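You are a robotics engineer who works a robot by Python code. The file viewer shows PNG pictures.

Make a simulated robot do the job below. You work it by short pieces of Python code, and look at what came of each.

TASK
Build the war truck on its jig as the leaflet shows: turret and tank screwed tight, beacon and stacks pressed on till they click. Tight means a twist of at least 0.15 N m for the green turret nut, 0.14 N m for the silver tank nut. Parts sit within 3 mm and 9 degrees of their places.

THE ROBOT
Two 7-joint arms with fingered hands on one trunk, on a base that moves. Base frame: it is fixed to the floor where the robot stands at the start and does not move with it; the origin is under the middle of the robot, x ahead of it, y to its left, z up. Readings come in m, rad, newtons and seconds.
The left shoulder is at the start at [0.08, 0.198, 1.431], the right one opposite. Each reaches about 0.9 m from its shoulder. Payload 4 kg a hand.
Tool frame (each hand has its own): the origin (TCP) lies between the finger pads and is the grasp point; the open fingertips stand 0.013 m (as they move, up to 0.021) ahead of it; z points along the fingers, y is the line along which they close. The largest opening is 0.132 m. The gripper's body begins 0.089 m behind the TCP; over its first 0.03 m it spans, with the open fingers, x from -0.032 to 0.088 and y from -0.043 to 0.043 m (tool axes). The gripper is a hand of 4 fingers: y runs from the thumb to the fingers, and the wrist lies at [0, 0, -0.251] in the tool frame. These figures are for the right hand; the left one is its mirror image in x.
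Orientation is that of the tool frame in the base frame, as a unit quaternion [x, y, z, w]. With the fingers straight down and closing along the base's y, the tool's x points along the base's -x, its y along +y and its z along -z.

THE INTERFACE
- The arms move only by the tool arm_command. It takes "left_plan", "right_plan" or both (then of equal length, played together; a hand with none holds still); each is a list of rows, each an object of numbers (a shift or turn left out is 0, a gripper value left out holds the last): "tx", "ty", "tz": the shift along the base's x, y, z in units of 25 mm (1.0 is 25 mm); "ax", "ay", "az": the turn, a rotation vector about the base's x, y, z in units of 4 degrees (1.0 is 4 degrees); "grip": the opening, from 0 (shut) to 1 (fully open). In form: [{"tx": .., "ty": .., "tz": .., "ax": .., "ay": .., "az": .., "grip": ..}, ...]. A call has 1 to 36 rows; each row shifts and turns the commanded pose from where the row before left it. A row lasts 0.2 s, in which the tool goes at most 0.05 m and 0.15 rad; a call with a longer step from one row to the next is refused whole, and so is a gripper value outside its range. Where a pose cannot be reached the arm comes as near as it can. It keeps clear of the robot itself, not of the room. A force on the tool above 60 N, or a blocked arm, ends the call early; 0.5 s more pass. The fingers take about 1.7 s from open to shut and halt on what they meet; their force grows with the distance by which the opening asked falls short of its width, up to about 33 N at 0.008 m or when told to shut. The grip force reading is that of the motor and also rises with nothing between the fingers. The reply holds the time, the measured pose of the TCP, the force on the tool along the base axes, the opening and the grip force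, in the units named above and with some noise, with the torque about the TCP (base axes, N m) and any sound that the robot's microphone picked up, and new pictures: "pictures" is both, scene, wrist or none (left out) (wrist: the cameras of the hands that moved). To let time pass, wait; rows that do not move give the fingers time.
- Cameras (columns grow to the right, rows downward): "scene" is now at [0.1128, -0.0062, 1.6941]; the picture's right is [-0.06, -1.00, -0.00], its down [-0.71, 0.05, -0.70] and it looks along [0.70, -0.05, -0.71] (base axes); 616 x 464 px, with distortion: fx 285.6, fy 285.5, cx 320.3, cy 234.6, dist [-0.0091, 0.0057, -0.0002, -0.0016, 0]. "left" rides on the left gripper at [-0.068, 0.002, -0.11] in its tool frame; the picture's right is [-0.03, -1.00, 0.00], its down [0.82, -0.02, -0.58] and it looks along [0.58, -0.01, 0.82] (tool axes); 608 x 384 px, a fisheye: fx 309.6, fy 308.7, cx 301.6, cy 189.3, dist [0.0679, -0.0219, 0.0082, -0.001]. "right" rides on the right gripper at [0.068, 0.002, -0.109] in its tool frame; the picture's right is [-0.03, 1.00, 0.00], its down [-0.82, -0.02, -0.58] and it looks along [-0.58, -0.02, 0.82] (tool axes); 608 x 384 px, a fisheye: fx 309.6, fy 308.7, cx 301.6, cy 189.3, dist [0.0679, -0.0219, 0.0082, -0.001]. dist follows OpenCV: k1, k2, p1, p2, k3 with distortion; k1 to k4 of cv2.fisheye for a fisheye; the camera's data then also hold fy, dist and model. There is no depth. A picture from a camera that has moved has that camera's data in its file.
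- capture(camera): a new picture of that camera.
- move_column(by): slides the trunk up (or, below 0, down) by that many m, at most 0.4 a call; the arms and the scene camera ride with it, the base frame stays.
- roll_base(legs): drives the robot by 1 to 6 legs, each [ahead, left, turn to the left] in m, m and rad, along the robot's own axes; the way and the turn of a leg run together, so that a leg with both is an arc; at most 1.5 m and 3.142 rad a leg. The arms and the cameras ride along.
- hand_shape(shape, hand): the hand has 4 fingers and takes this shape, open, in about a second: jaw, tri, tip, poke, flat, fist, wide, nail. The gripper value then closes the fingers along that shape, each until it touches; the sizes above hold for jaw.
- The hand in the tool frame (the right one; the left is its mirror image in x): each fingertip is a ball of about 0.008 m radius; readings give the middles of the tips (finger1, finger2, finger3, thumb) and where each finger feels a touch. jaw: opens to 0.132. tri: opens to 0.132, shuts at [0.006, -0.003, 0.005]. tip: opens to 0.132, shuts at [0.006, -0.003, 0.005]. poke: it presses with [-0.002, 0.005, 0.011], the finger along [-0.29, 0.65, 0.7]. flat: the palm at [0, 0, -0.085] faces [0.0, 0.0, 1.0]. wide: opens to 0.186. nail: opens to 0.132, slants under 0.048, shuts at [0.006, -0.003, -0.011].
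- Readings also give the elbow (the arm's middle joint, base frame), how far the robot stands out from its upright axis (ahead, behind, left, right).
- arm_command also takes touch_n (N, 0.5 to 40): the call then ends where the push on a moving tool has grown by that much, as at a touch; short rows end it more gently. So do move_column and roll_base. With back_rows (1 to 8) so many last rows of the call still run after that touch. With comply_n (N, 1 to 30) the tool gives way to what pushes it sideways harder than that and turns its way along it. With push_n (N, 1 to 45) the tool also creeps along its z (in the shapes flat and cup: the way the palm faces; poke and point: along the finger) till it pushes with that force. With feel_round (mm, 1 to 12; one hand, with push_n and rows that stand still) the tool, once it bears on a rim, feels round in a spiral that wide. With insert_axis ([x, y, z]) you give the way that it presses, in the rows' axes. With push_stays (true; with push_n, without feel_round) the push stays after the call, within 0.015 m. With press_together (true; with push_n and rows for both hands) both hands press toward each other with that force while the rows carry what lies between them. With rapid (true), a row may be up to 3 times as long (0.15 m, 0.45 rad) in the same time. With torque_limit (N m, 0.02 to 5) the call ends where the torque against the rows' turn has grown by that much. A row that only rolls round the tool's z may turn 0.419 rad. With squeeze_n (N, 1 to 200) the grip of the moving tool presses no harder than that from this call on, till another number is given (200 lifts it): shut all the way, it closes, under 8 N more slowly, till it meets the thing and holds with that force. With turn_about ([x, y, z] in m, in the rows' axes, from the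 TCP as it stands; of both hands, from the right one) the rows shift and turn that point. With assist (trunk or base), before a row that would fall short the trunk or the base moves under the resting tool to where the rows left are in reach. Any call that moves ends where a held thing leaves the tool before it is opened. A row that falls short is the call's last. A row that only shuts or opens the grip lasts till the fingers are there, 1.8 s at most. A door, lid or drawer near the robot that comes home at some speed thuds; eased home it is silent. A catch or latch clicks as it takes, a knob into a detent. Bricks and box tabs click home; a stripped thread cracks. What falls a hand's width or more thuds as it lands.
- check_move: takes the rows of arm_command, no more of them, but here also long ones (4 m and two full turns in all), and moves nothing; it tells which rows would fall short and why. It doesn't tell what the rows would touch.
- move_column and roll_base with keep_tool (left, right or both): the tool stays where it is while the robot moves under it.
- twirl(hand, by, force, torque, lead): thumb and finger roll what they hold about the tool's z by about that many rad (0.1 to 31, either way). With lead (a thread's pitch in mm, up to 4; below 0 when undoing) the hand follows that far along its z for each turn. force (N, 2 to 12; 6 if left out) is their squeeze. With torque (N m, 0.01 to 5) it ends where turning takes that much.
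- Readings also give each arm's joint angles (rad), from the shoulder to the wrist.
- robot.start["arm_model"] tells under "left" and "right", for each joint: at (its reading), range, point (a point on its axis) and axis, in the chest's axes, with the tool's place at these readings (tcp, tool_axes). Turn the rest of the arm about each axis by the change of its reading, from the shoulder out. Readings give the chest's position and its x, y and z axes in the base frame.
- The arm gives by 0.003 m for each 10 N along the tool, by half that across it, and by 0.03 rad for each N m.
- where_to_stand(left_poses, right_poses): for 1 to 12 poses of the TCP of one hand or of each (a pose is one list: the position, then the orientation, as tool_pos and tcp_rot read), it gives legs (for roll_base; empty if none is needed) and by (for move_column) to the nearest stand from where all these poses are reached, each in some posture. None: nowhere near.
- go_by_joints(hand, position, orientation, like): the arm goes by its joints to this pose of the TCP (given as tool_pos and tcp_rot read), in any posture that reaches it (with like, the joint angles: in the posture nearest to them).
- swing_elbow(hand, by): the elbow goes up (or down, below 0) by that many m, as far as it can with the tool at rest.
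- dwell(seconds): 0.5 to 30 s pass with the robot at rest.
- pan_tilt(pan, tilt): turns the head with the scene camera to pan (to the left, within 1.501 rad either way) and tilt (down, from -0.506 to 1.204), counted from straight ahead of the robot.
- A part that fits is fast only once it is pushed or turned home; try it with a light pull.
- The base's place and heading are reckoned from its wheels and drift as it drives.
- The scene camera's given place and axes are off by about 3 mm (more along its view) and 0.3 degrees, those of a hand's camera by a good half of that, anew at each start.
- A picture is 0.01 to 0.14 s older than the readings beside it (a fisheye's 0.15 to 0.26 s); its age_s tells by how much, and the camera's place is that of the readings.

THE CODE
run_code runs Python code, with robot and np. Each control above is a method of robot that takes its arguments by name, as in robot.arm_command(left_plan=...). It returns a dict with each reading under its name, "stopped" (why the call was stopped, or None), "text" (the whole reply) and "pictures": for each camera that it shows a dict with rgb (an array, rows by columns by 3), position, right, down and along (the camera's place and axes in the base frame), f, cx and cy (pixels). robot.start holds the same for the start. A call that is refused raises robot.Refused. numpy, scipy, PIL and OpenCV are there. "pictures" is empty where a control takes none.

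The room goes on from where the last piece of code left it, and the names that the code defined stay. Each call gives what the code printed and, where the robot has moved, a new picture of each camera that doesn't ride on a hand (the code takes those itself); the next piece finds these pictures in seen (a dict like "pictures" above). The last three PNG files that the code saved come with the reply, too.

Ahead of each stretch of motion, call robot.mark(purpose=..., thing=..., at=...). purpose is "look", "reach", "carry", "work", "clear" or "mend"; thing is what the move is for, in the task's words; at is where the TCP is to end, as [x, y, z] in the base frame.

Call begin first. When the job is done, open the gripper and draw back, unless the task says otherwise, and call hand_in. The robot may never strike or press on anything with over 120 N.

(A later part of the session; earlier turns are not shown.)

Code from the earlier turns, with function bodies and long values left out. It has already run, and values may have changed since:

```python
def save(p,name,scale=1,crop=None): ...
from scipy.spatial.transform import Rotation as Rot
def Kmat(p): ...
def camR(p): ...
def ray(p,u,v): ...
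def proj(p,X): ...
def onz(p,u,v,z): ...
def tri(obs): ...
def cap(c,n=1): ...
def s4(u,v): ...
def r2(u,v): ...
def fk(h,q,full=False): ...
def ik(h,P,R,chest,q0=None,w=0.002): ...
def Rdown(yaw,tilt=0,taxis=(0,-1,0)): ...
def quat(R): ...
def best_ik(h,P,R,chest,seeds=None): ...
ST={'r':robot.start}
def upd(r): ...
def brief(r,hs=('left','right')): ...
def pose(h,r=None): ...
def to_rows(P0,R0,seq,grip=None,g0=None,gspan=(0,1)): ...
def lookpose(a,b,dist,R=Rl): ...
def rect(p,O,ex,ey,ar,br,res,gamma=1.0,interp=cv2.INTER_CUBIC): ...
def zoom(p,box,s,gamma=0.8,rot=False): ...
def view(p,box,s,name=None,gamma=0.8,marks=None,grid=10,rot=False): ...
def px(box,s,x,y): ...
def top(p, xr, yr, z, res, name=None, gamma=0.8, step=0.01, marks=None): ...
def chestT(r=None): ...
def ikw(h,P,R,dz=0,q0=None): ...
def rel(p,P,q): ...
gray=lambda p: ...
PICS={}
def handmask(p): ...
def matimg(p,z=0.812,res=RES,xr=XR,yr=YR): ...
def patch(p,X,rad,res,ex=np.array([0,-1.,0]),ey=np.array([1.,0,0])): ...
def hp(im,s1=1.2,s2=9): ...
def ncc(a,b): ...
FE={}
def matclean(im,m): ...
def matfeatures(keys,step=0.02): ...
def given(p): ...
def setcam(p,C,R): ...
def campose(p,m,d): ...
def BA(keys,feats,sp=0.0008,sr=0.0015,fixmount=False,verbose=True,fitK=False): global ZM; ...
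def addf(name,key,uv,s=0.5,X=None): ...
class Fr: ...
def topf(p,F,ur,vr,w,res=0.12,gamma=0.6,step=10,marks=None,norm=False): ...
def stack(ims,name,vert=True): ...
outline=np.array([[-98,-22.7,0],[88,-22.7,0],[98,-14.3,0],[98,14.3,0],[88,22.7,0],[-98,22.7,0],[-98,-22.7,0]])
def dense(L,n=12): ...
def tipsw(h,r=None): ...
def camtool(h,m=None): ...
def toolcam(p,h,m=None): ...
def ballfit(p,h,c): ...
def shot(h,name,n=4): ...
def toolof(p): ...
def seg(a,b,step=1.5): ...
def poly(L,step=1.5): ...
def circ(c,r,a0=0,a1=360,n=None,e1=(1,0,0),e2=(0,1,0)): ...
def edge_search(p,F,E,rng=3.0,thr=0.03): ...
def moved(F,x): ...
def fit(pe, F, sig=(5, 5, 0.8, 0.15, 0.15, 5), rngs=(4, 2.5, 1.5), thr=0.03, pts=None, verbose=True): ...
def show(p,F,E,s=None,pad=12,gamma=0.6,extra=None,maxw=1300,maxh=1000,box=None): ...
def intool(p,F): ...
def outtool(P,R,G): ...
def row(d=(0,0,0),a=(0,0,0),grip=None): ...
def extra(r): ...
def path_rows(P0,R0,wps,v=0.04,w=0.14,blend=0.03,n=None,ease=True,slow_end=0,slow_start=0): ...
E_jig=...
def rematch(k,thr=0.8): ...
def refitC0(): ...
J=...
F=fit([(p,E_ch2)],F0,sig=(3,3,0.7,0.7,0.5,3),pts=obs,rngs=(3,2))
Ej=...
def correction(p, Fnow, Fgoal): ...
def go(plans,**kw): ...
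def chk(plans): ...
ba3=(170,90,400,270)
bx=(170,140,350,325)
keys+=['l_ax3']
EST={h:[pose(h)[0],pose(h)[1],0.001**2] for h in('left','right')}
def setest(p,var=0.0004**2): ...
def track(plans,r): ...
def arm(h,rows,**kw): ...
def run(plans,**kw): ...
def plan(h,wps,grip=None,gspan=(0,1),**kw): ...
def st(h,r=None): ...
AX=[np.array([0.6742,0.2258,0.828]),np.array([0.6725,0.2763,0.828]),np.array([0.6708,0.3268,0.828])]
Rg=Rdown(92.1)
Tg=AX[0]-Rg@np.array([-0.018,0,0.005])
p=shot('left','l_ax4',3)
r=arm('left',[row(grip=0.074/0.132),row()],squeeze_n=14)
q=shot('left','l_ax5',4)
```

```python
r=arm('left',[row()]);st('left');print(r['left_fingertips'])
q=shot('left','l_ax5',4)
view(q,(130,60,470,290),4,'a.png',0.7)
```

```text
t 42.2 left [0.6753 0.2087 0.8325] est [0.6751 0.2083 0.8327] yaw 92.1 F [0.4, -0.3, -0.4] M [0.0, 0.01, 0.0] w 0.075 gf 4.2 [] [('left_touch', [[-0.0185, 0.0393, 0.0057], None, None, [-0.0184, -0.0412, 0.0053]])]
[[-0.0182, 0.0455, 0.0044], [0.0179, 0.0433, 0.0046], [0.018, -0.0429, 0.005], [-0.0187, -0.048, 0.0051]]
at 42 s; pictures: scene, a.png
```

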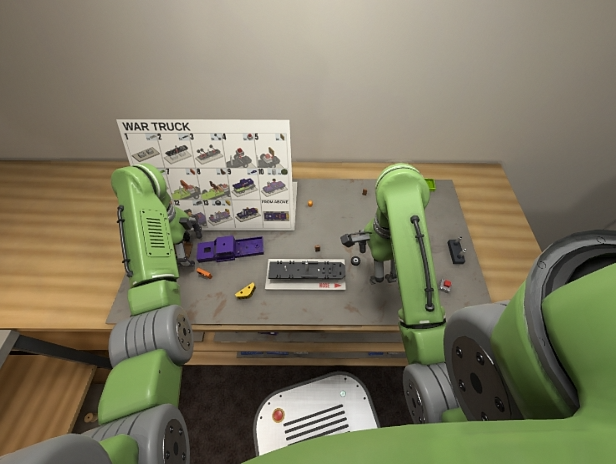

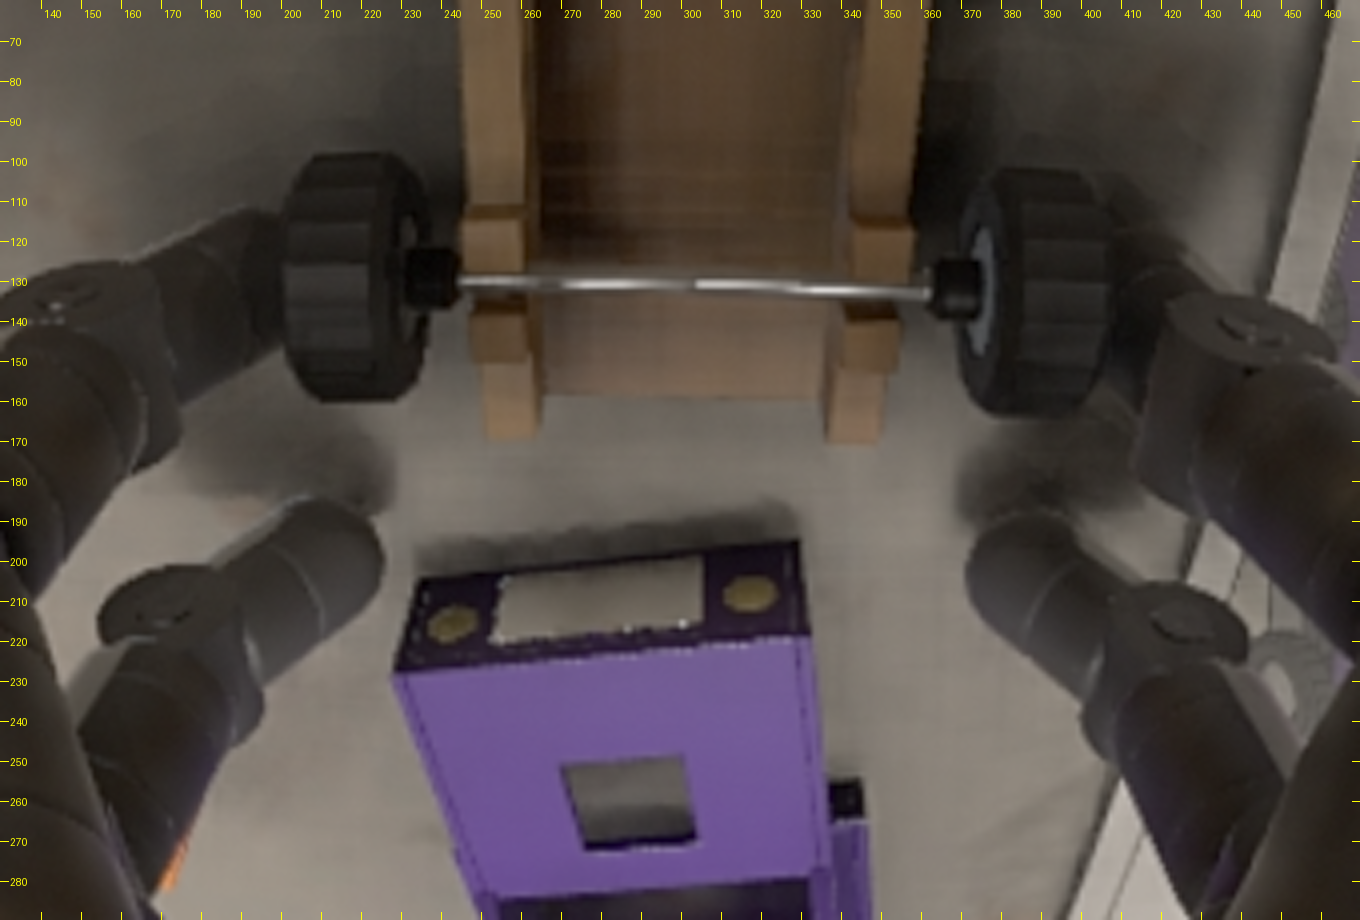

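```python
Jb=fit([(PICS[k],E_jig) for k in ['L1','R1','r_hi']]+[(PICS['r_j1'],Ej)],J,sig=(2,2,1,0.01,0.01,1),rngs=(2,1.5));J=Jb
T=Fr(J.w(4.45,0,23.6),J.yaw);print(T.O,T.yaw)
Rp=Rdown(T.yaw+180)
def axle_path(u,hov=13):
    P,R,_=EST['left'];G=T.w(u,0,2+hov)-Rp@np.array([-0.018,0,0.005])
    zc=0.893 if u<-30 else 0.925
    return G,[((P[0],P[1],0.893),None),((G[0],G[1],zc),Rp),(G,None)]
G,wps=axle_path(-72)
robot.mark(purpose='carry',thing='axle',at=(G-[0,0,0.013]).tolist())
r=go({'left':plan('left',wps,slow_start=0.03,slow_end=0.03,blend=0.025)+[row()]});st('left');print(r['left_fingertips'],r['left_joint angles'])
p=shot('left','l_p1',6)
view(p,(150,0,450,320),4,'a.png',0.6,[(T.w(dense(outline)),(0,255,0),1)])
```

```text
fit d [ 0.05 -0.16 -0.04 -0.   -0.   -0.01] sd [0.06 0.03 0.08 0.01 0.01 0.03] ['234/285 med 0.13', '250/285 med 0.13', '230/285 med 0.24', '120/121 med 0.36']
[ 0.617  -0.1238  0.8458] -87.79452831938889
t 45.8 left [ 0.614  -0.07    0.8668] est [ 0.6143 -0.07    0.8665] yaw 92.1 F [0.2, 0.2, -0.1] M [-0.01, -0.01, -0.01] w 0.0734 gf 0.4 [] [('left_touch', [[-0.0181, 0.0388, 0.0049], None, None, [-0.019, -0.0415, 0.0046]])]
[[-0.0185, 0.0448, 0.0059], [0.0175, 0.0419, 0.0046], [0.0174, -0.0422, 0.0048], [-0.0187, -0.048, 0.0051]] [-0.567, -0.171, 1.021, 1.155, 2.005, 2.683, -0.85]
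at 46 s; pictures: scene, a.png
```

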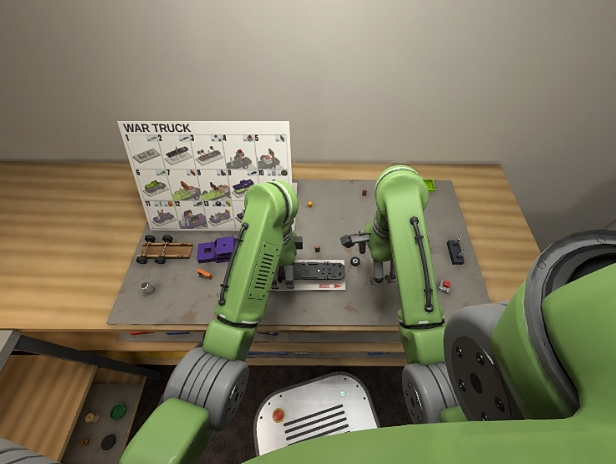

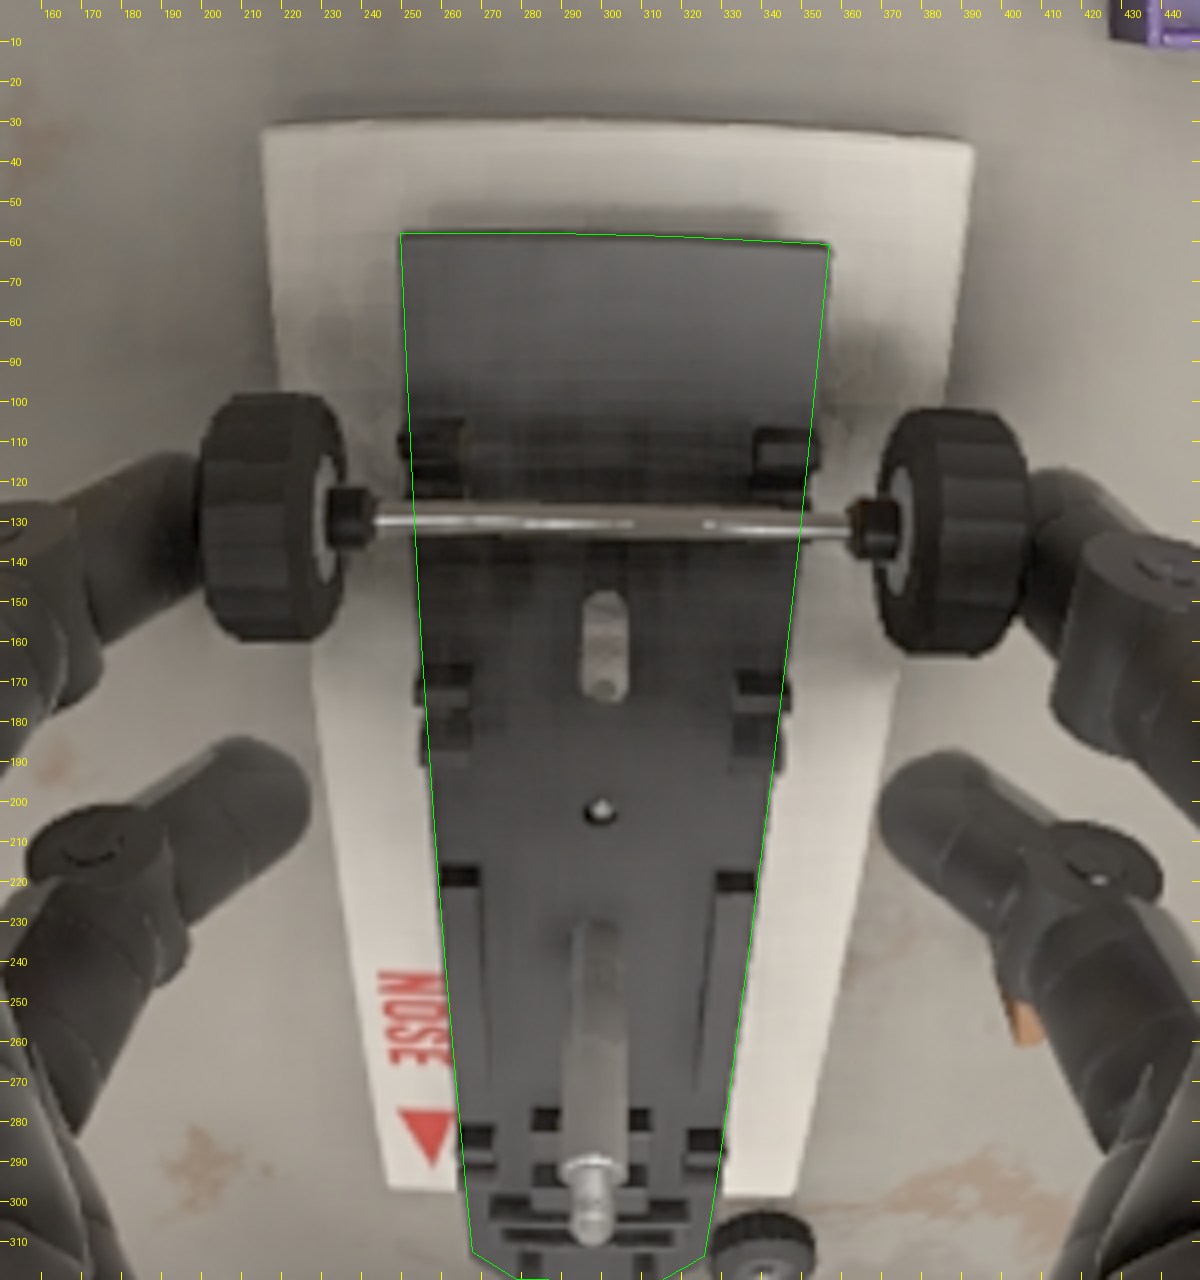

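```python
def shiftE(E,d): E=E.copy();E[:,:3]+=d;return E
JT=np.array([-4.45,0,-23.6])
def locate(p,E,sig=(3,3,1.0,0.12,0.12,0.5),F=None,**kw):
    # move the camera so that the truck's edges fit; T stays the world's anchor
    F0=F or T;Fx=fit([(p,E)],F0,sig=sig,**kw);dR=F0.R@Fx.R.T
    setcam(p,F0.O+dR@(p['position']-Fx.O),dR@camR(p));return p
E1=np.vstack([poly([(-85,-22.8,0),(-97.8,-22.8,0)]),poly([(-85,22.8,0),(-97.8,22.8,0)]),seg((-60,-22.8,0),(-48,-22.8,0)),seg((-60,22.8,0),(-48,22.8,0)),seg((-30,-22.8,0),(-17,-22.8,0)),seg((-30,22.8,0),(-17,22.8,0)),circ((-23.4,0,0),2.4),
  shiftE(np.vstack([poly([(-80,-43.6,0),(-103.3,-43.6,0),(-103.3,43.6,0),(-80,43.6,0)],2),poly([(-30,-43.6,0),(103.3,-43.6,0),(103.3,-35,0)],3),poly([(-30,43.6,0),(103.3,43.6,0),(103.3,30,0)],3)]),JT)])
locate(p,E1,rngs=(3,1.5));print(T.l(toolof(p)[0]))
FJ1=F
stack([topf(PICS['r_j1'],FJ1,(-55,65),(-26,-10),6,0.085,norm=90,step=5),topf(p,T,(-55,65),(-26,-10),6,0.085,norm=70,step=5),topf(PICS['r_ch1'],refitC0(),(-55,65),(-26,-10),6,0.085,norm=70,step=5),topf(PICS['LA'],refitC0(),(-55,65),(10,26),6,0.085,norm=70,step=5),topf(p,T,(-100,20),(-26,-10),6,0.085,norm=70,step=5),topf(PICS['LA'],refitC0(),(-100,20),(10,26),6,0.085,norm=70,step=5)],'a.png')
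```

```text
fit d [0.05 0.04 1.08 0.1  0.02 0.03] sd [0.06 0.06 0.14 0.09 0.08 0.04] ['221/225 med 0.26']
[-53.1641  -0.3235  20.1317]
at 46 s; pictures: a.png
```

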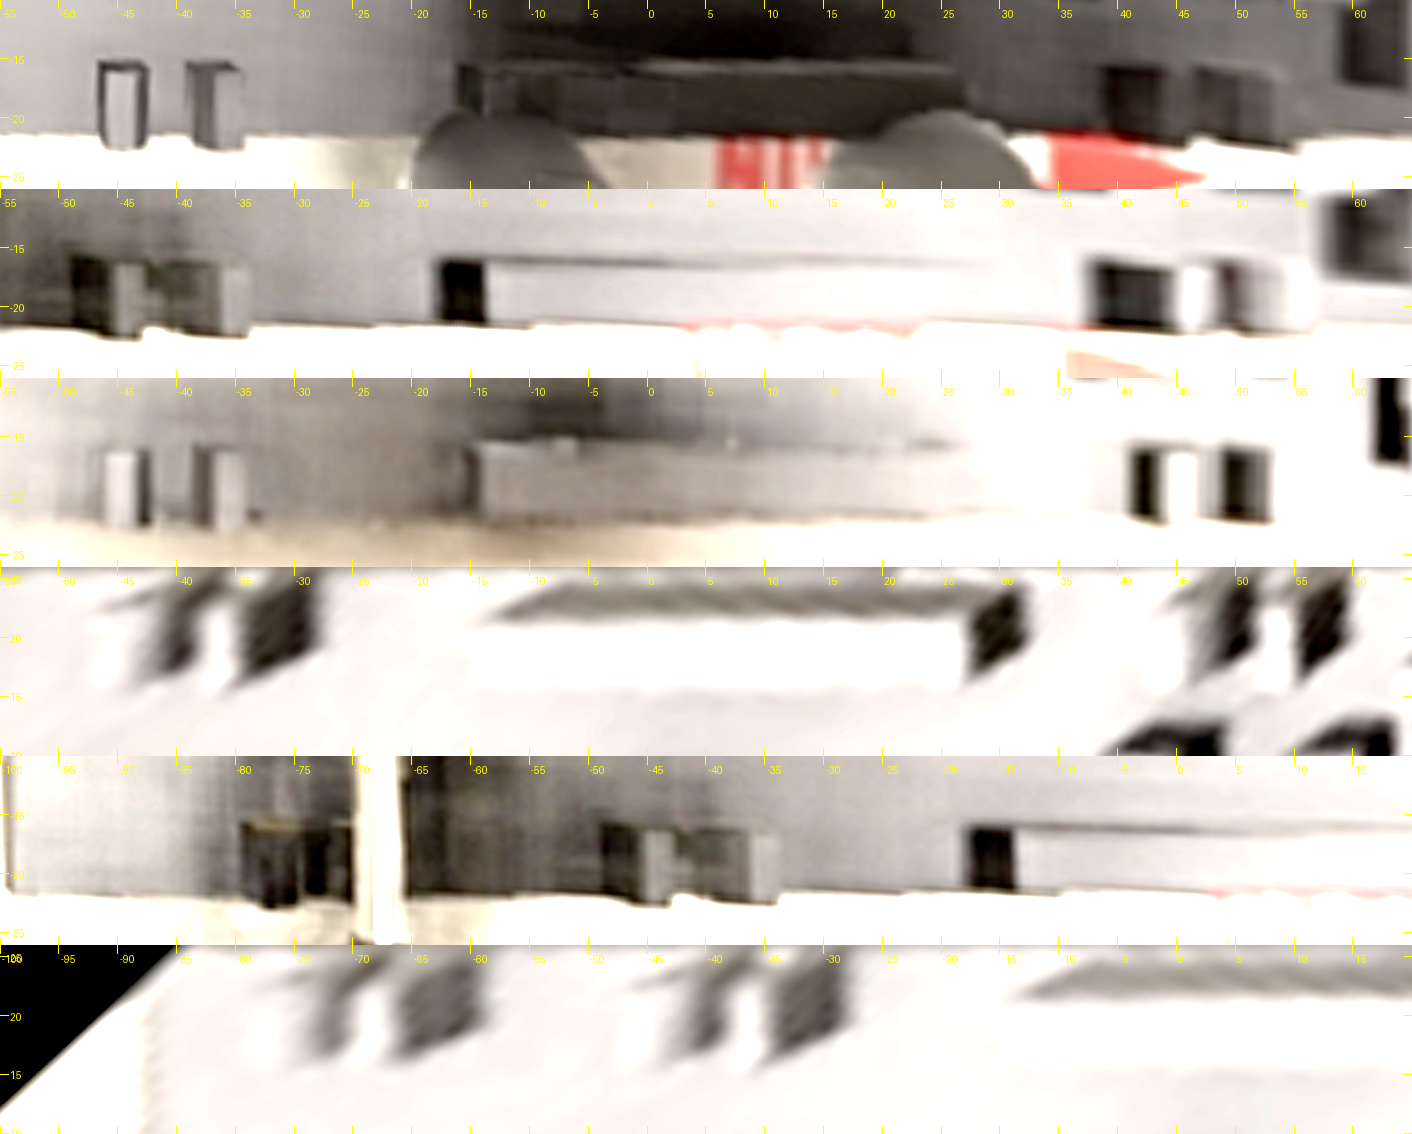

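```python
def axle_edges():
    # silhouettes of the two wheels (outer radius 12.6) seen from the camera, in the axle's frame: handled as points below
    pass
def rod_in(p,uvL,uvR,zt=0.005):
    P,R=toolof(p);out=[]
    for uv in(uvL,uvR):
        d=ray(p,*uv);n=R[:,2];t=(zt-(p['position']-P)@n)/(d@n);out.append(p['position']+t*d)
    return np.array(out)
b_=(150,0)
E=rod_in(p,px(b_,4,378,519),px(b_,4,848,528));print(T.l(E),np.linalg.norm(E[1]-E[0]))
W_=rod_in(p,px(b_,4,275,517.5),px(b_,4,950,532.5));print('wheels',T.l(W_))
def place_axle(p,E,W_,u):
    c=T.l(E.mean(0));cw=T.l(W_.mean(0));dv=T.l(W_[1])-T.l(W_[0]);ang=np.degrees(np.arctan2(-dv[0],dv[1]))
    Fn=Fr(T.w(cw[0],c[1],c[2]),T.yaw+ang);d,a=correction(p,Fn,Fr(T.w(u,0,1.8),T.yaw));print('corr',d*1000,a);return d,a
d,a=place_axle(p,E,W_,-71.7)
def lower(h,d,a,fast=0.004,touch=3,over=0.004,step=0.0015,**kw):
    z0=ST['r'][h+'_tool_pos'][2]
    rows=[row((d[0]/2,d[1]/2,-fast/2),a/2)]*2;n=int(np.ceil((-d[2]-fast+over)/step));rows+=[row((0,0,-step))]*n+[row()]
    r=arm(h,rows,touch_n=touch,**kw);st(h);print('sank %.1f of %.1f'%((z0-r[h+'_tool_pos'][2])*1000,-d[2]*1000));return r
r=lower('left',d,a,touch=2,over=0.002)
q=shot('left','l_p1b',4)
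view(q,(170,50,430,230),5,'a.png',0.55)
```

```text
[[-71.7648 -23.7916  15.3153]
 [-71.9515  24.8052  15.0562]] 0.048597811158559205
wheels [[-71.9497 -34.7221  15.3743]
 [-71.9797  35.7792  14.9977]]
corr [ -0.5042  -0.284  -13.3858] [ 0.      0.     -0.0244]
t 48.6 left [ 0.6147 -0.0708  0.8506] est [ 0.6147 -0.0708  0.8506] yaw 92.1 F [-0.5, -0.4, 0.6] M [-0.02, -0.02, 0.03] w 0.0734 gf 0.7 ["stopped in row 11 (left hand): the force on the tool changed by as much as was asked; the commanded pose now lies on the row's line, as far along as the tool got"] [('left_touch', [[-0.0178, 0.0383, 0.0061], None, None, [-0.0183, -0.0411, 0.0051]])]
sank 16.2 of 13.4
at 49 s; pictures: scene, a.png
```

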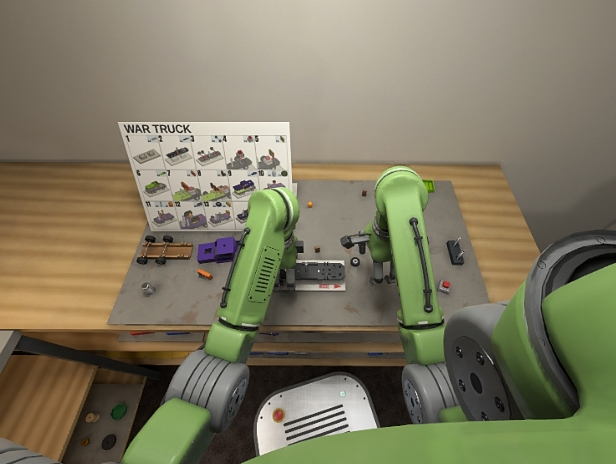

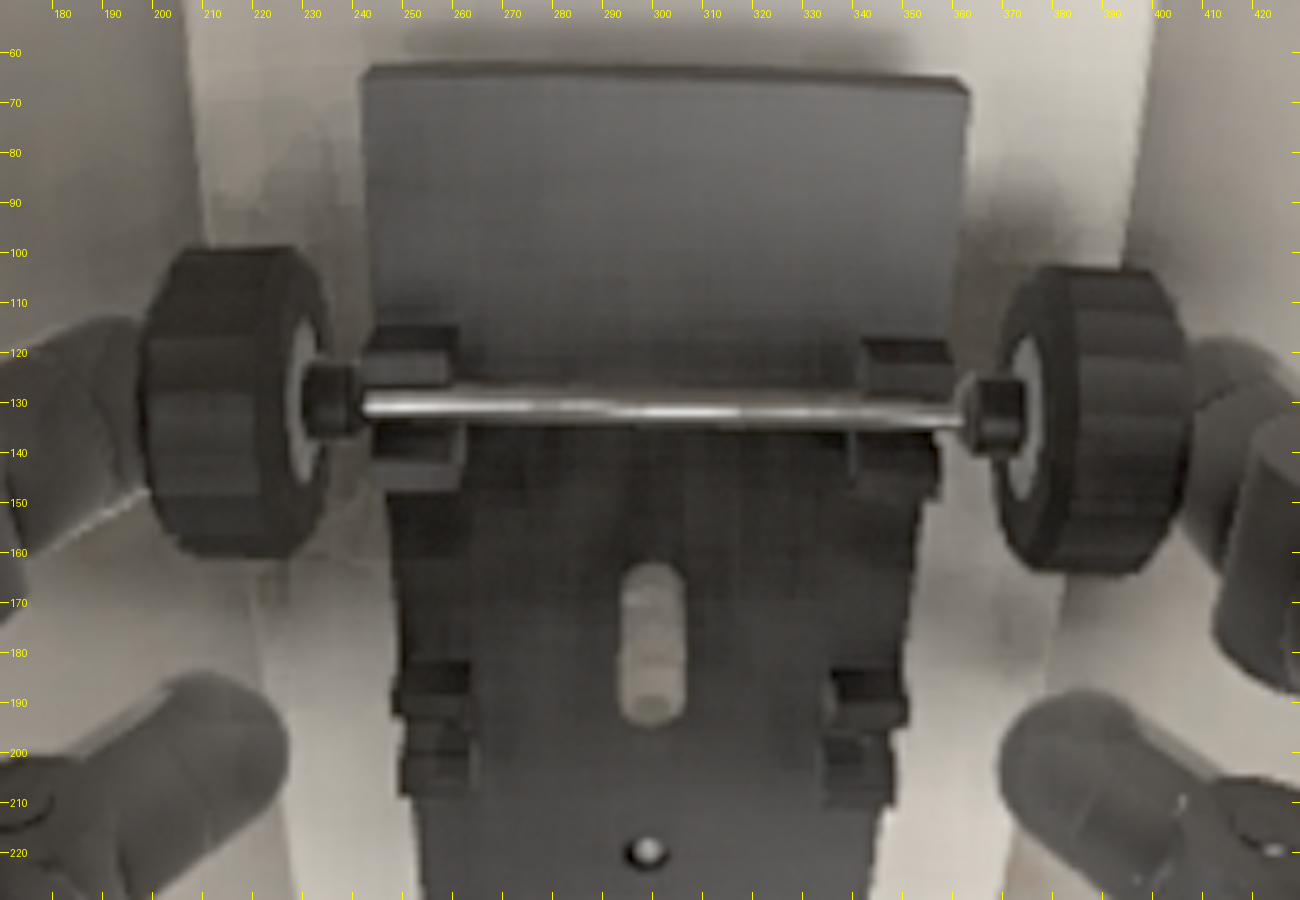

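```python
Rg=Rdown(92.1)@Rot.from_euler('y',20,degrees=True).as_matrix();print(Rg)
if Rg[2,0]<0: Rg=Rdown(92.1)@Rot.from_euler('y',-20,degrees=True).as_matrix()
HP=np.array([-0.018,0,0.005])
def to_axle(i,zc=0.893):
    Tg=AX[i]-Rg@HP;P,R,_=EST['left']
    robot.mark(purpose='clear',thing='axle',at=[float(P[0]),float(P[1]),zc])
    r=arm('left',[row(grip=0.096/0.132)])
    robot.mark(purpose='reach',thing='axle',at=Tg.tolist())
    r=go({'left':plan('left',[((P[0],P[1],zc),None),((Tg[0],Tg[1],0.893),Rg),(Tg+[0,0,0.018],None)],slow_start=0.02,slow_end=0.03,blend=0.025)+[row()]});st('left')
    return Tg
Tg=to_axle(1)
p=shot('left','l_a2',4)
view(p,(130,0,470,230),4,'a.png',0.7,[(np.array([AX[1]+[s*0.0245,s*0.0009,0] for s in(-1,1)]),(0,255,0))])
```

```text
[[ 0.0344 -0.9993  0.0125]
 [-0.9391 -0.0366 -0.3418]
 [ 0.342   0.     -0.9397]]
t 53.6 left [0.6727 0.2622 0.8562] est [0.6728 0.2619 0.8564] yaw 91.9 F [0.2, -0.5, -0.4] M [-0.02, 0.02, 0.0] w 0.0944 gf 0.0 [] []
at 54 s; pictures: scene, a.png
```

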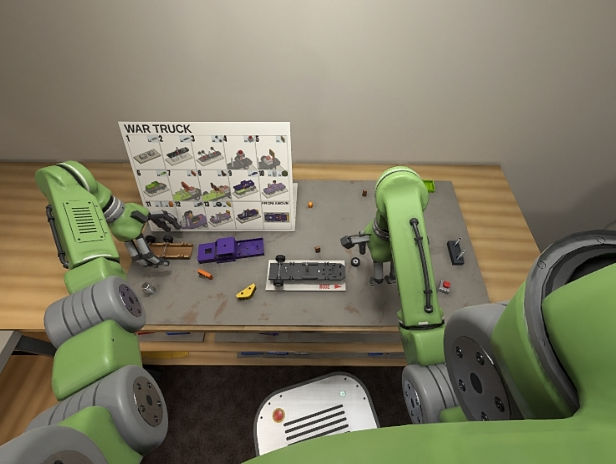

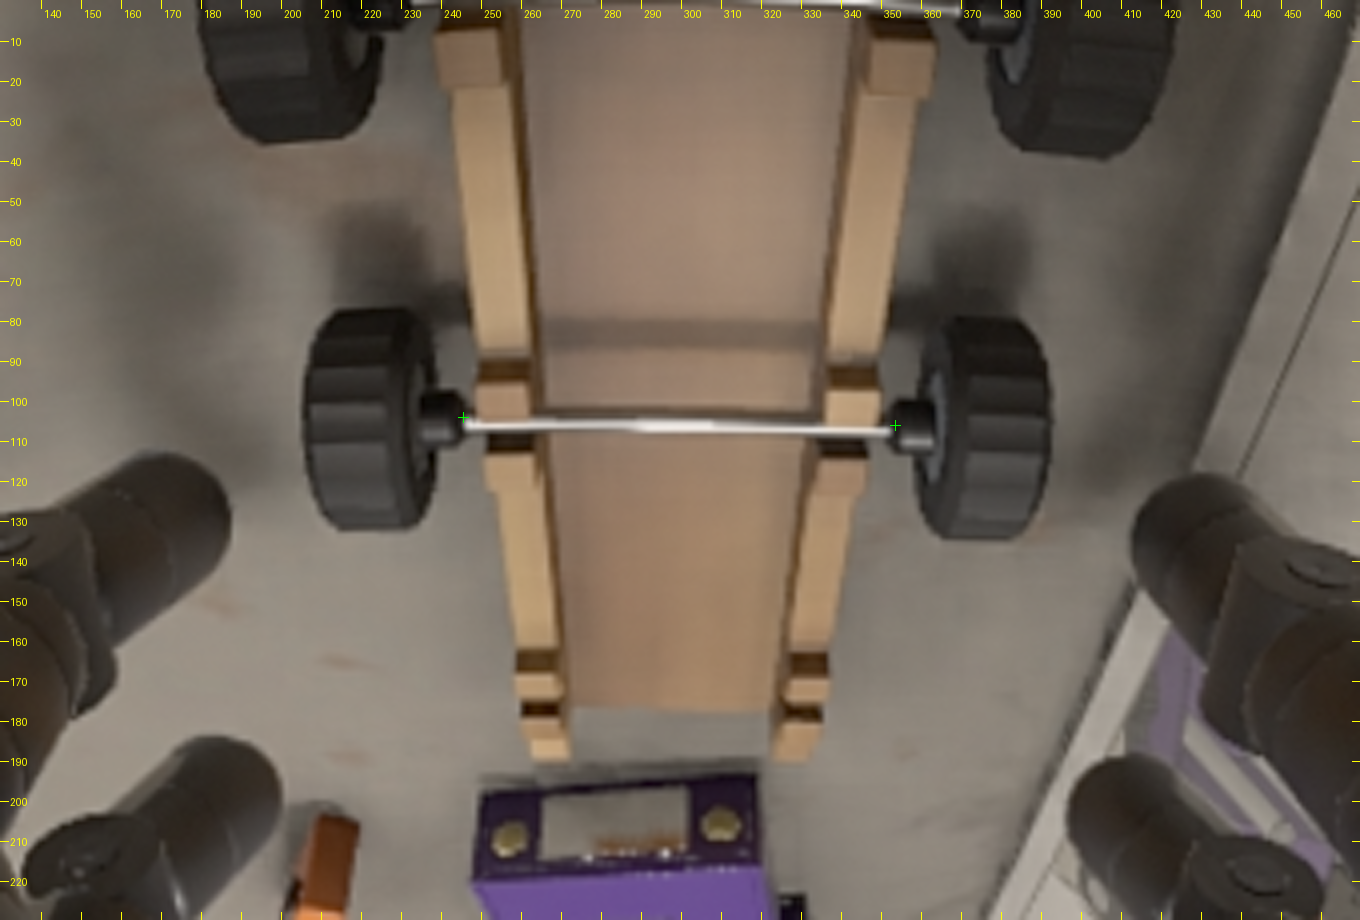

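```python
def pick_axle(Tg):
    r=run({'left':plan('left',[(Tg,Rg)],v=0.012)})
    r=arm('left',[row(grip=0.074/0.132),row(),row(),row()],squeeze_n=14);st('left');print(r['left_fingertips'])
    t=r.get('left_touch') or [None]*4
    assert t[0] is not None and t[3] is not None and t[1] is None and t[2] is None
def carry_axle(u,name):
    G,wps=axle_path(u)
    robot.mark(purpose='carry',thing='axle',at=(G-[0,0,0.013]).tolist())
    r=go({'left':plan('left',wps,slow_start=0.03,slow_end=0.03,blend=0.025)+[row()]});st('left')
    p=shot('left',name,5);view(p,(150,0,450,320),4,'a.png',0.6,[(T.w(dense(outline)),(0,255,0),1)]);return p
pick_axle(Tg)
p=carry_axle(-40.2,'l_p2')
```

```text
t 56.9 left [0.6731 0.2606 0.839 ] est [0.6732 0.2609 0.839 ] yaw 92.7 F [-0.4, -0.1, 0.7] M [0.03, -0.01, 0.01] w 0.0745 gf 1.3 [] [('left_touch', [[-0.018, 0.039, 0.005], None, None, [-0.0185, -0.0414, 0.005]])]
[[-0.0178, 0.0465, 0.005], [0.0177, 0.0424, 0.0056], [0.0184, -0.0414, 0.0054], [-0.0186, -0.0484, 0.0049]]
t 60.6 left [ 0.6164 -0.1013  0.8644] est [ 0.6163 -0.1014  0.8647] yaw 91.9 F [0.0, 0.1, -0.6] M [0.0, -0.02, 0.04] w 0.0728 gf 0.2 [] [('left_touch', [[-0.0182, 0.0389, 0.0044], None, None, [-0.0177, -0.0408, 0.0055]])]
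at 61 s; pictures: scene, a.png
```

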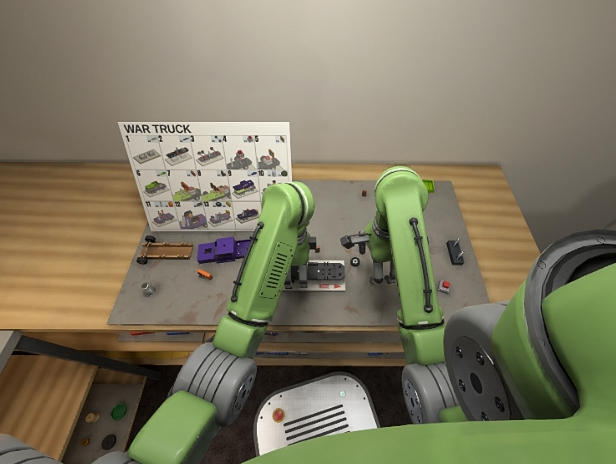

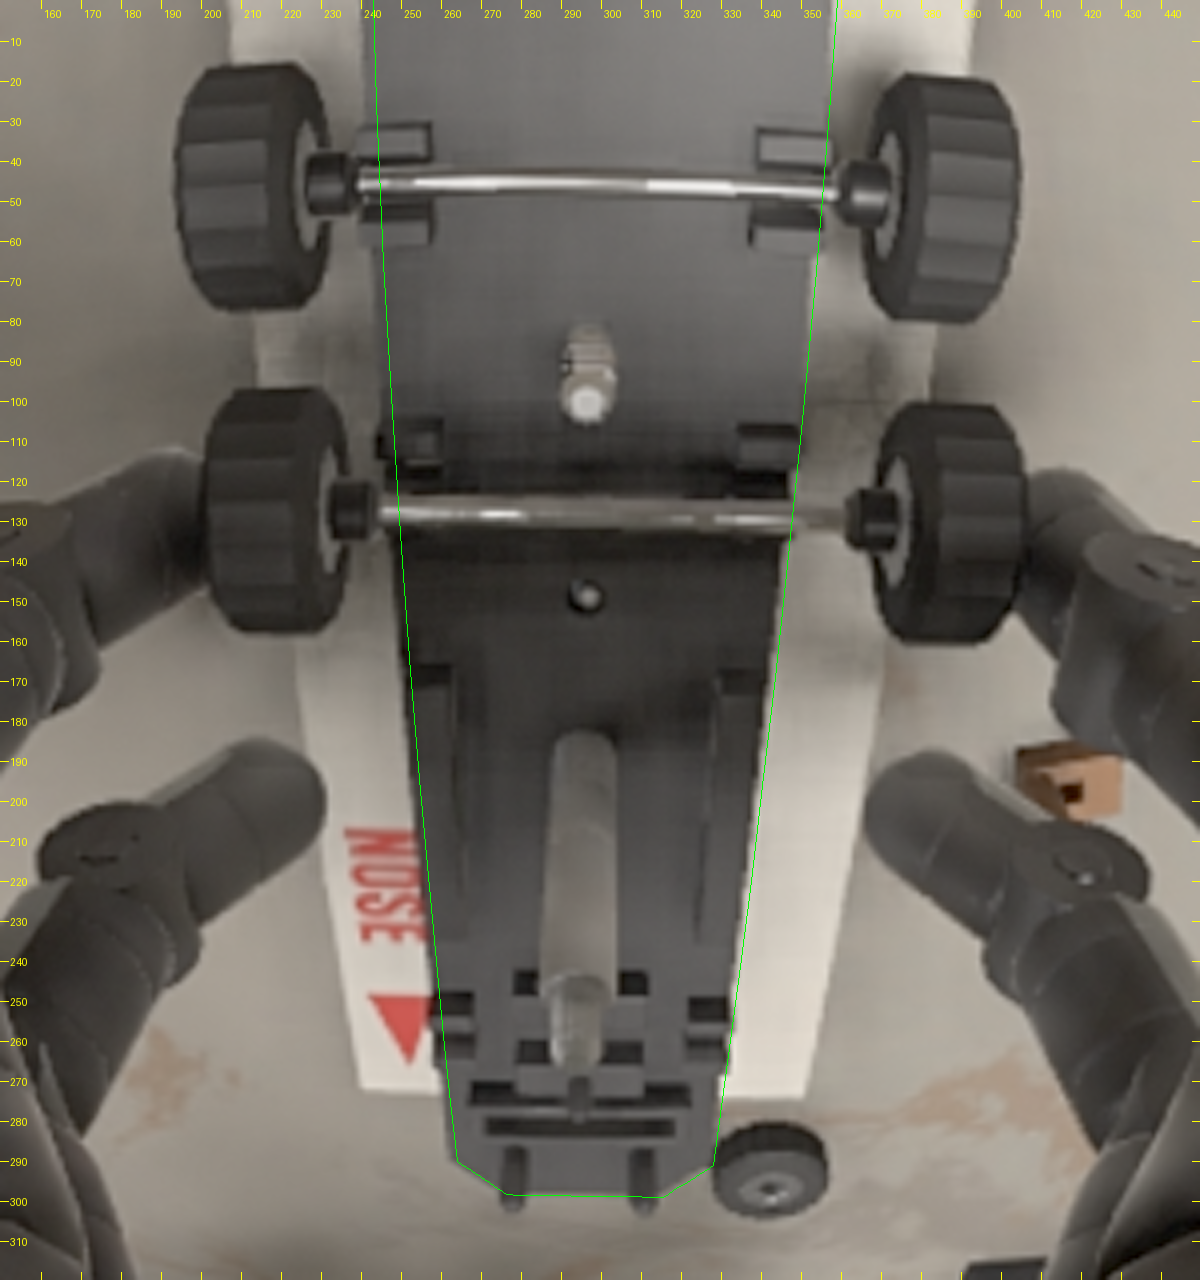

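```python
def sides(u0,u1,v=22.8,w=0,step=1.5): return np.vstack([seg((u0,-v,w),(u1,-v,w),step),seg((u0,v,w),(u1,v,w),step)])
EJ=shiftE(np.vstack([poly([(-15,-43.6,0),(103.3,-43.6,0),(103.3,-38,0)],3),poly([(-15,43.6,0),(103.3,43.6,0),(103.3,32,0)],3),sides(-95,-82,43.6)]),JT)
ENOSE=np.vstack([poly([(58,-22.8,0),(87.7,-22.8,0),(97.8,-14.3,0)]),seg((97.8,-7,0),(97.8,7,0)),poly([(58,22.8,0),(80,22.8,0)]),seg((87.7,22.8,0),(97.8,14.3,0))])
E2=np.vstack([sides(-90,-80),sides(-62,-50),sides(-28,-17),circ((-23.4,0,0),2.4),ENOSE,EJ])
locate(p,E2,rngs=(5,3,1.5));print(T.l(toolof(p)[0]))
E=rod_in(p,px(b_,4,381,510),px(b_,4,845,518));print(T.l(E),np.linalg.norm(E[1]-E[0]))
W_=rod_in(p,px(b_,4,277,510),px(b_,4,950,523.5));print('wheels',T.l(W_))
print('axle1',T.l(onz(p,*px(b_,4,252,187),T.O[2]+0.0018)),T.l(onz(p,*px(b_,4,945,198),T.O[2]+0.0018)))
d,a=place_axle(p,E,W_,-40.2)
r=lower('left',d,a,touch=2,over=0.001)
q=shot('left','l_p2b',4)
view(q,(170,10,430,190),5,'a.png',0.55)
```

```text
fit d [-1.05 -0.98  0.6   0.15  0.17 -0.01] sd [0.21 0.05 0.16 0.09 0.07 0.04] ['196/217 med 0.27']
[-21.1219   1.9786  18.6475]
[[-40.7489 -21.0298  13.4937]
 [-40.8865  26.7358  13.4047]] 0.047765923914483456
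wheels [[-40.8035 -32.034   13.5133]
 [-40.7922  37.9925  13.385 ]]
axle1 [-72.2533 -34.5751   1.8   ] [-72.4727  35.8315   1.8   ]
corr [ -2.8247  -0.7072 -11.6492] [0.     0.     0.0092]
t 62.6 left [ 0.6137 -0.104   0.8536] est [ 0.6136 -0.1029  0.8526] yaw 91.9 F [0.1, -0.4, -0.2] M [0.0, -0.03, -0.02] w 0.0728 gf 0.5 [] [('left_touch', [[-0.0174, 0.0393, 0.0047], None, None, [-0.018, -0.0419, 0.0053]])]
sank 10.8 of 11.6
at 63 s; pictures: scene, a.png
```

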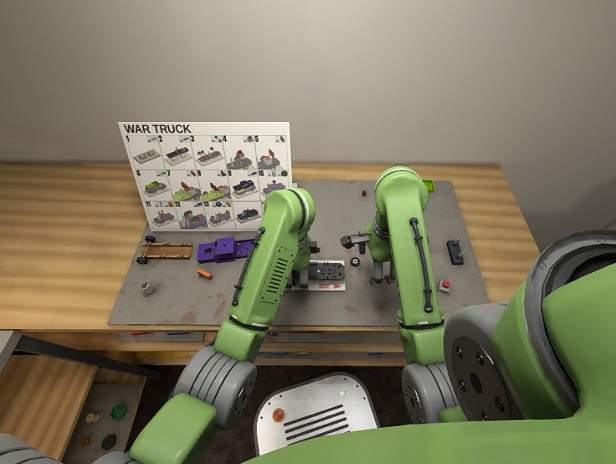

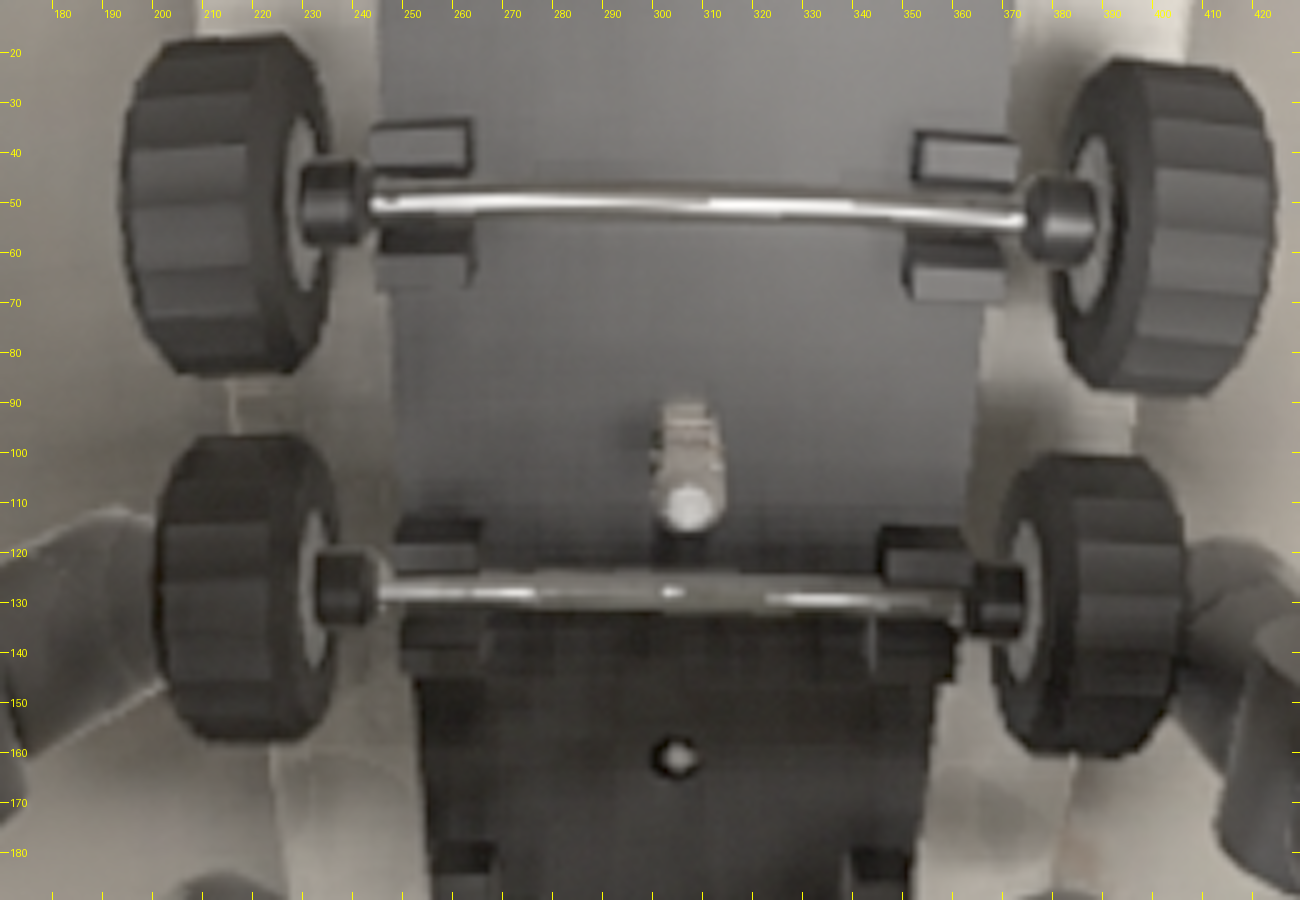

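```python
r=arm('left',[row((0.0003,0,-0.001)),row((0,0,-0.001)),row()],touch_n=2);st('left')
Tg=to_axle(2)
p=shot('left','l_a3',4)
view(p,(130,0,470,230),4,'a.png',0.7,[(np.array([AX[2]+[s*0.0245,s*0.0009,0] for s in(-1,1)]),(0,255,0))])
```

```text
t 63.4 left [ 0.6145 -0.1026  0.8519] est [ 0.6141 -0.1028  0.851 ] yaw 91.9 F [0.0, 0.1, 2.0] M [0.03, 0.0, 0.02] w 0.0727 gf 0.6 [] [('left_touch', [[-0.0177, 0.0395, 0.0051], None, None, [-0.0182, -0.0404, 0.0054]])]
t 69.1 left [0.6708 0.3116 0.8544] est [0.6709 0.3116 0.8549] yaw 92.4 F [-0.4, -0.4, 0.3] M [-0.05, 0.01, 0.05] w 0.0926 gf 0.0 [] []
at 69 s; pictures: scene, a.png
```

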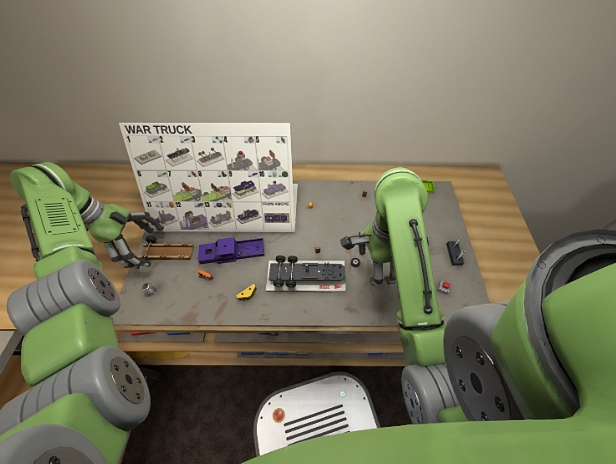

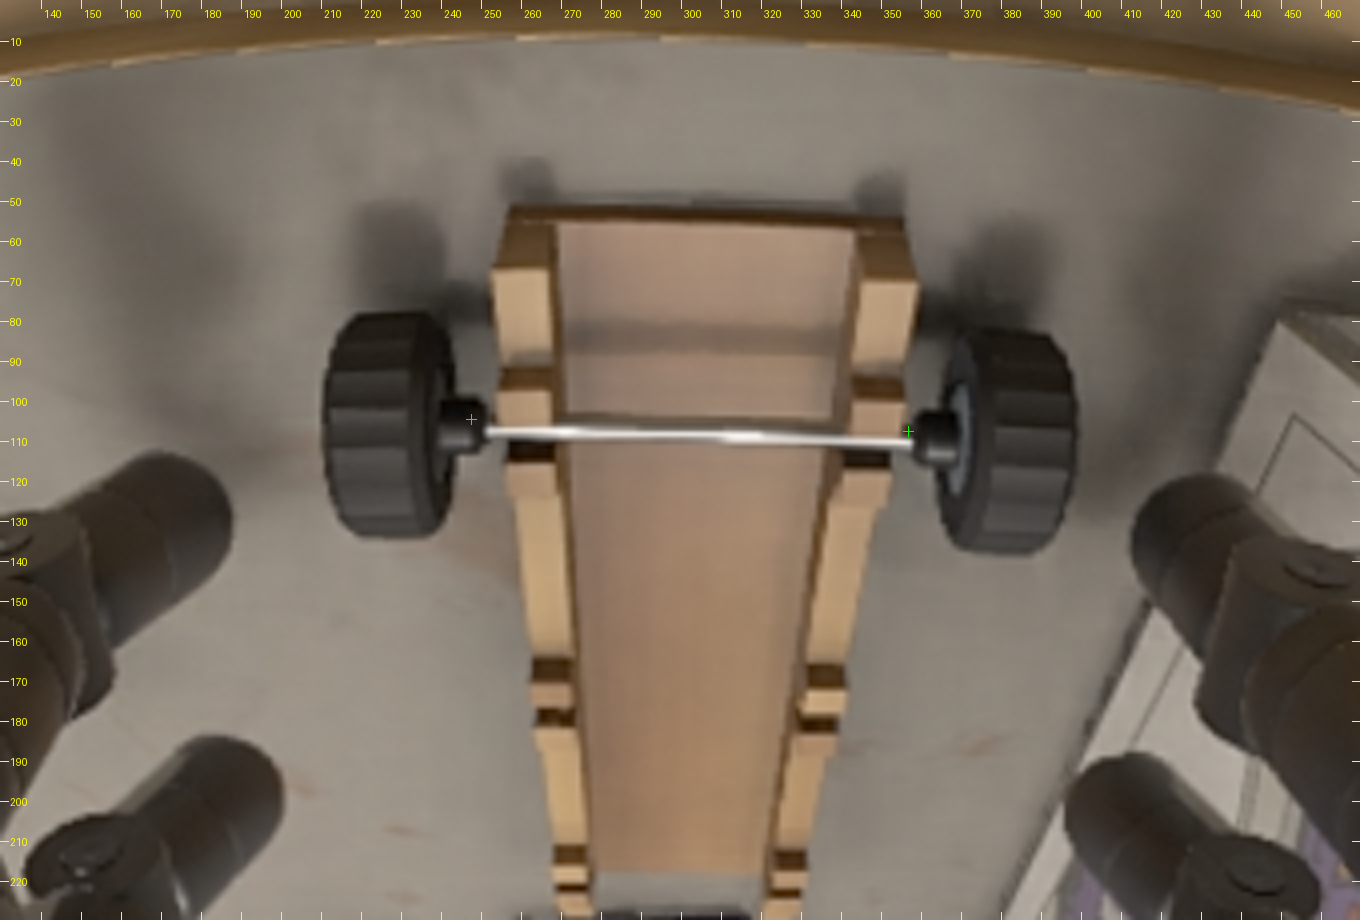

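```python
stack([view(PICS['r_en1'],(220,250,275,305),12,None,0.8),view(PICS['R1'],(163,0,218,40),12,None,0.8)],'a.png',vert=False)
top(PICS['R1'],(0.57,0.63),(-0.52,-0.45),0.829,0.00012,'b.png')
```

```text
at 69 s; pictures: a.png, b.png
```

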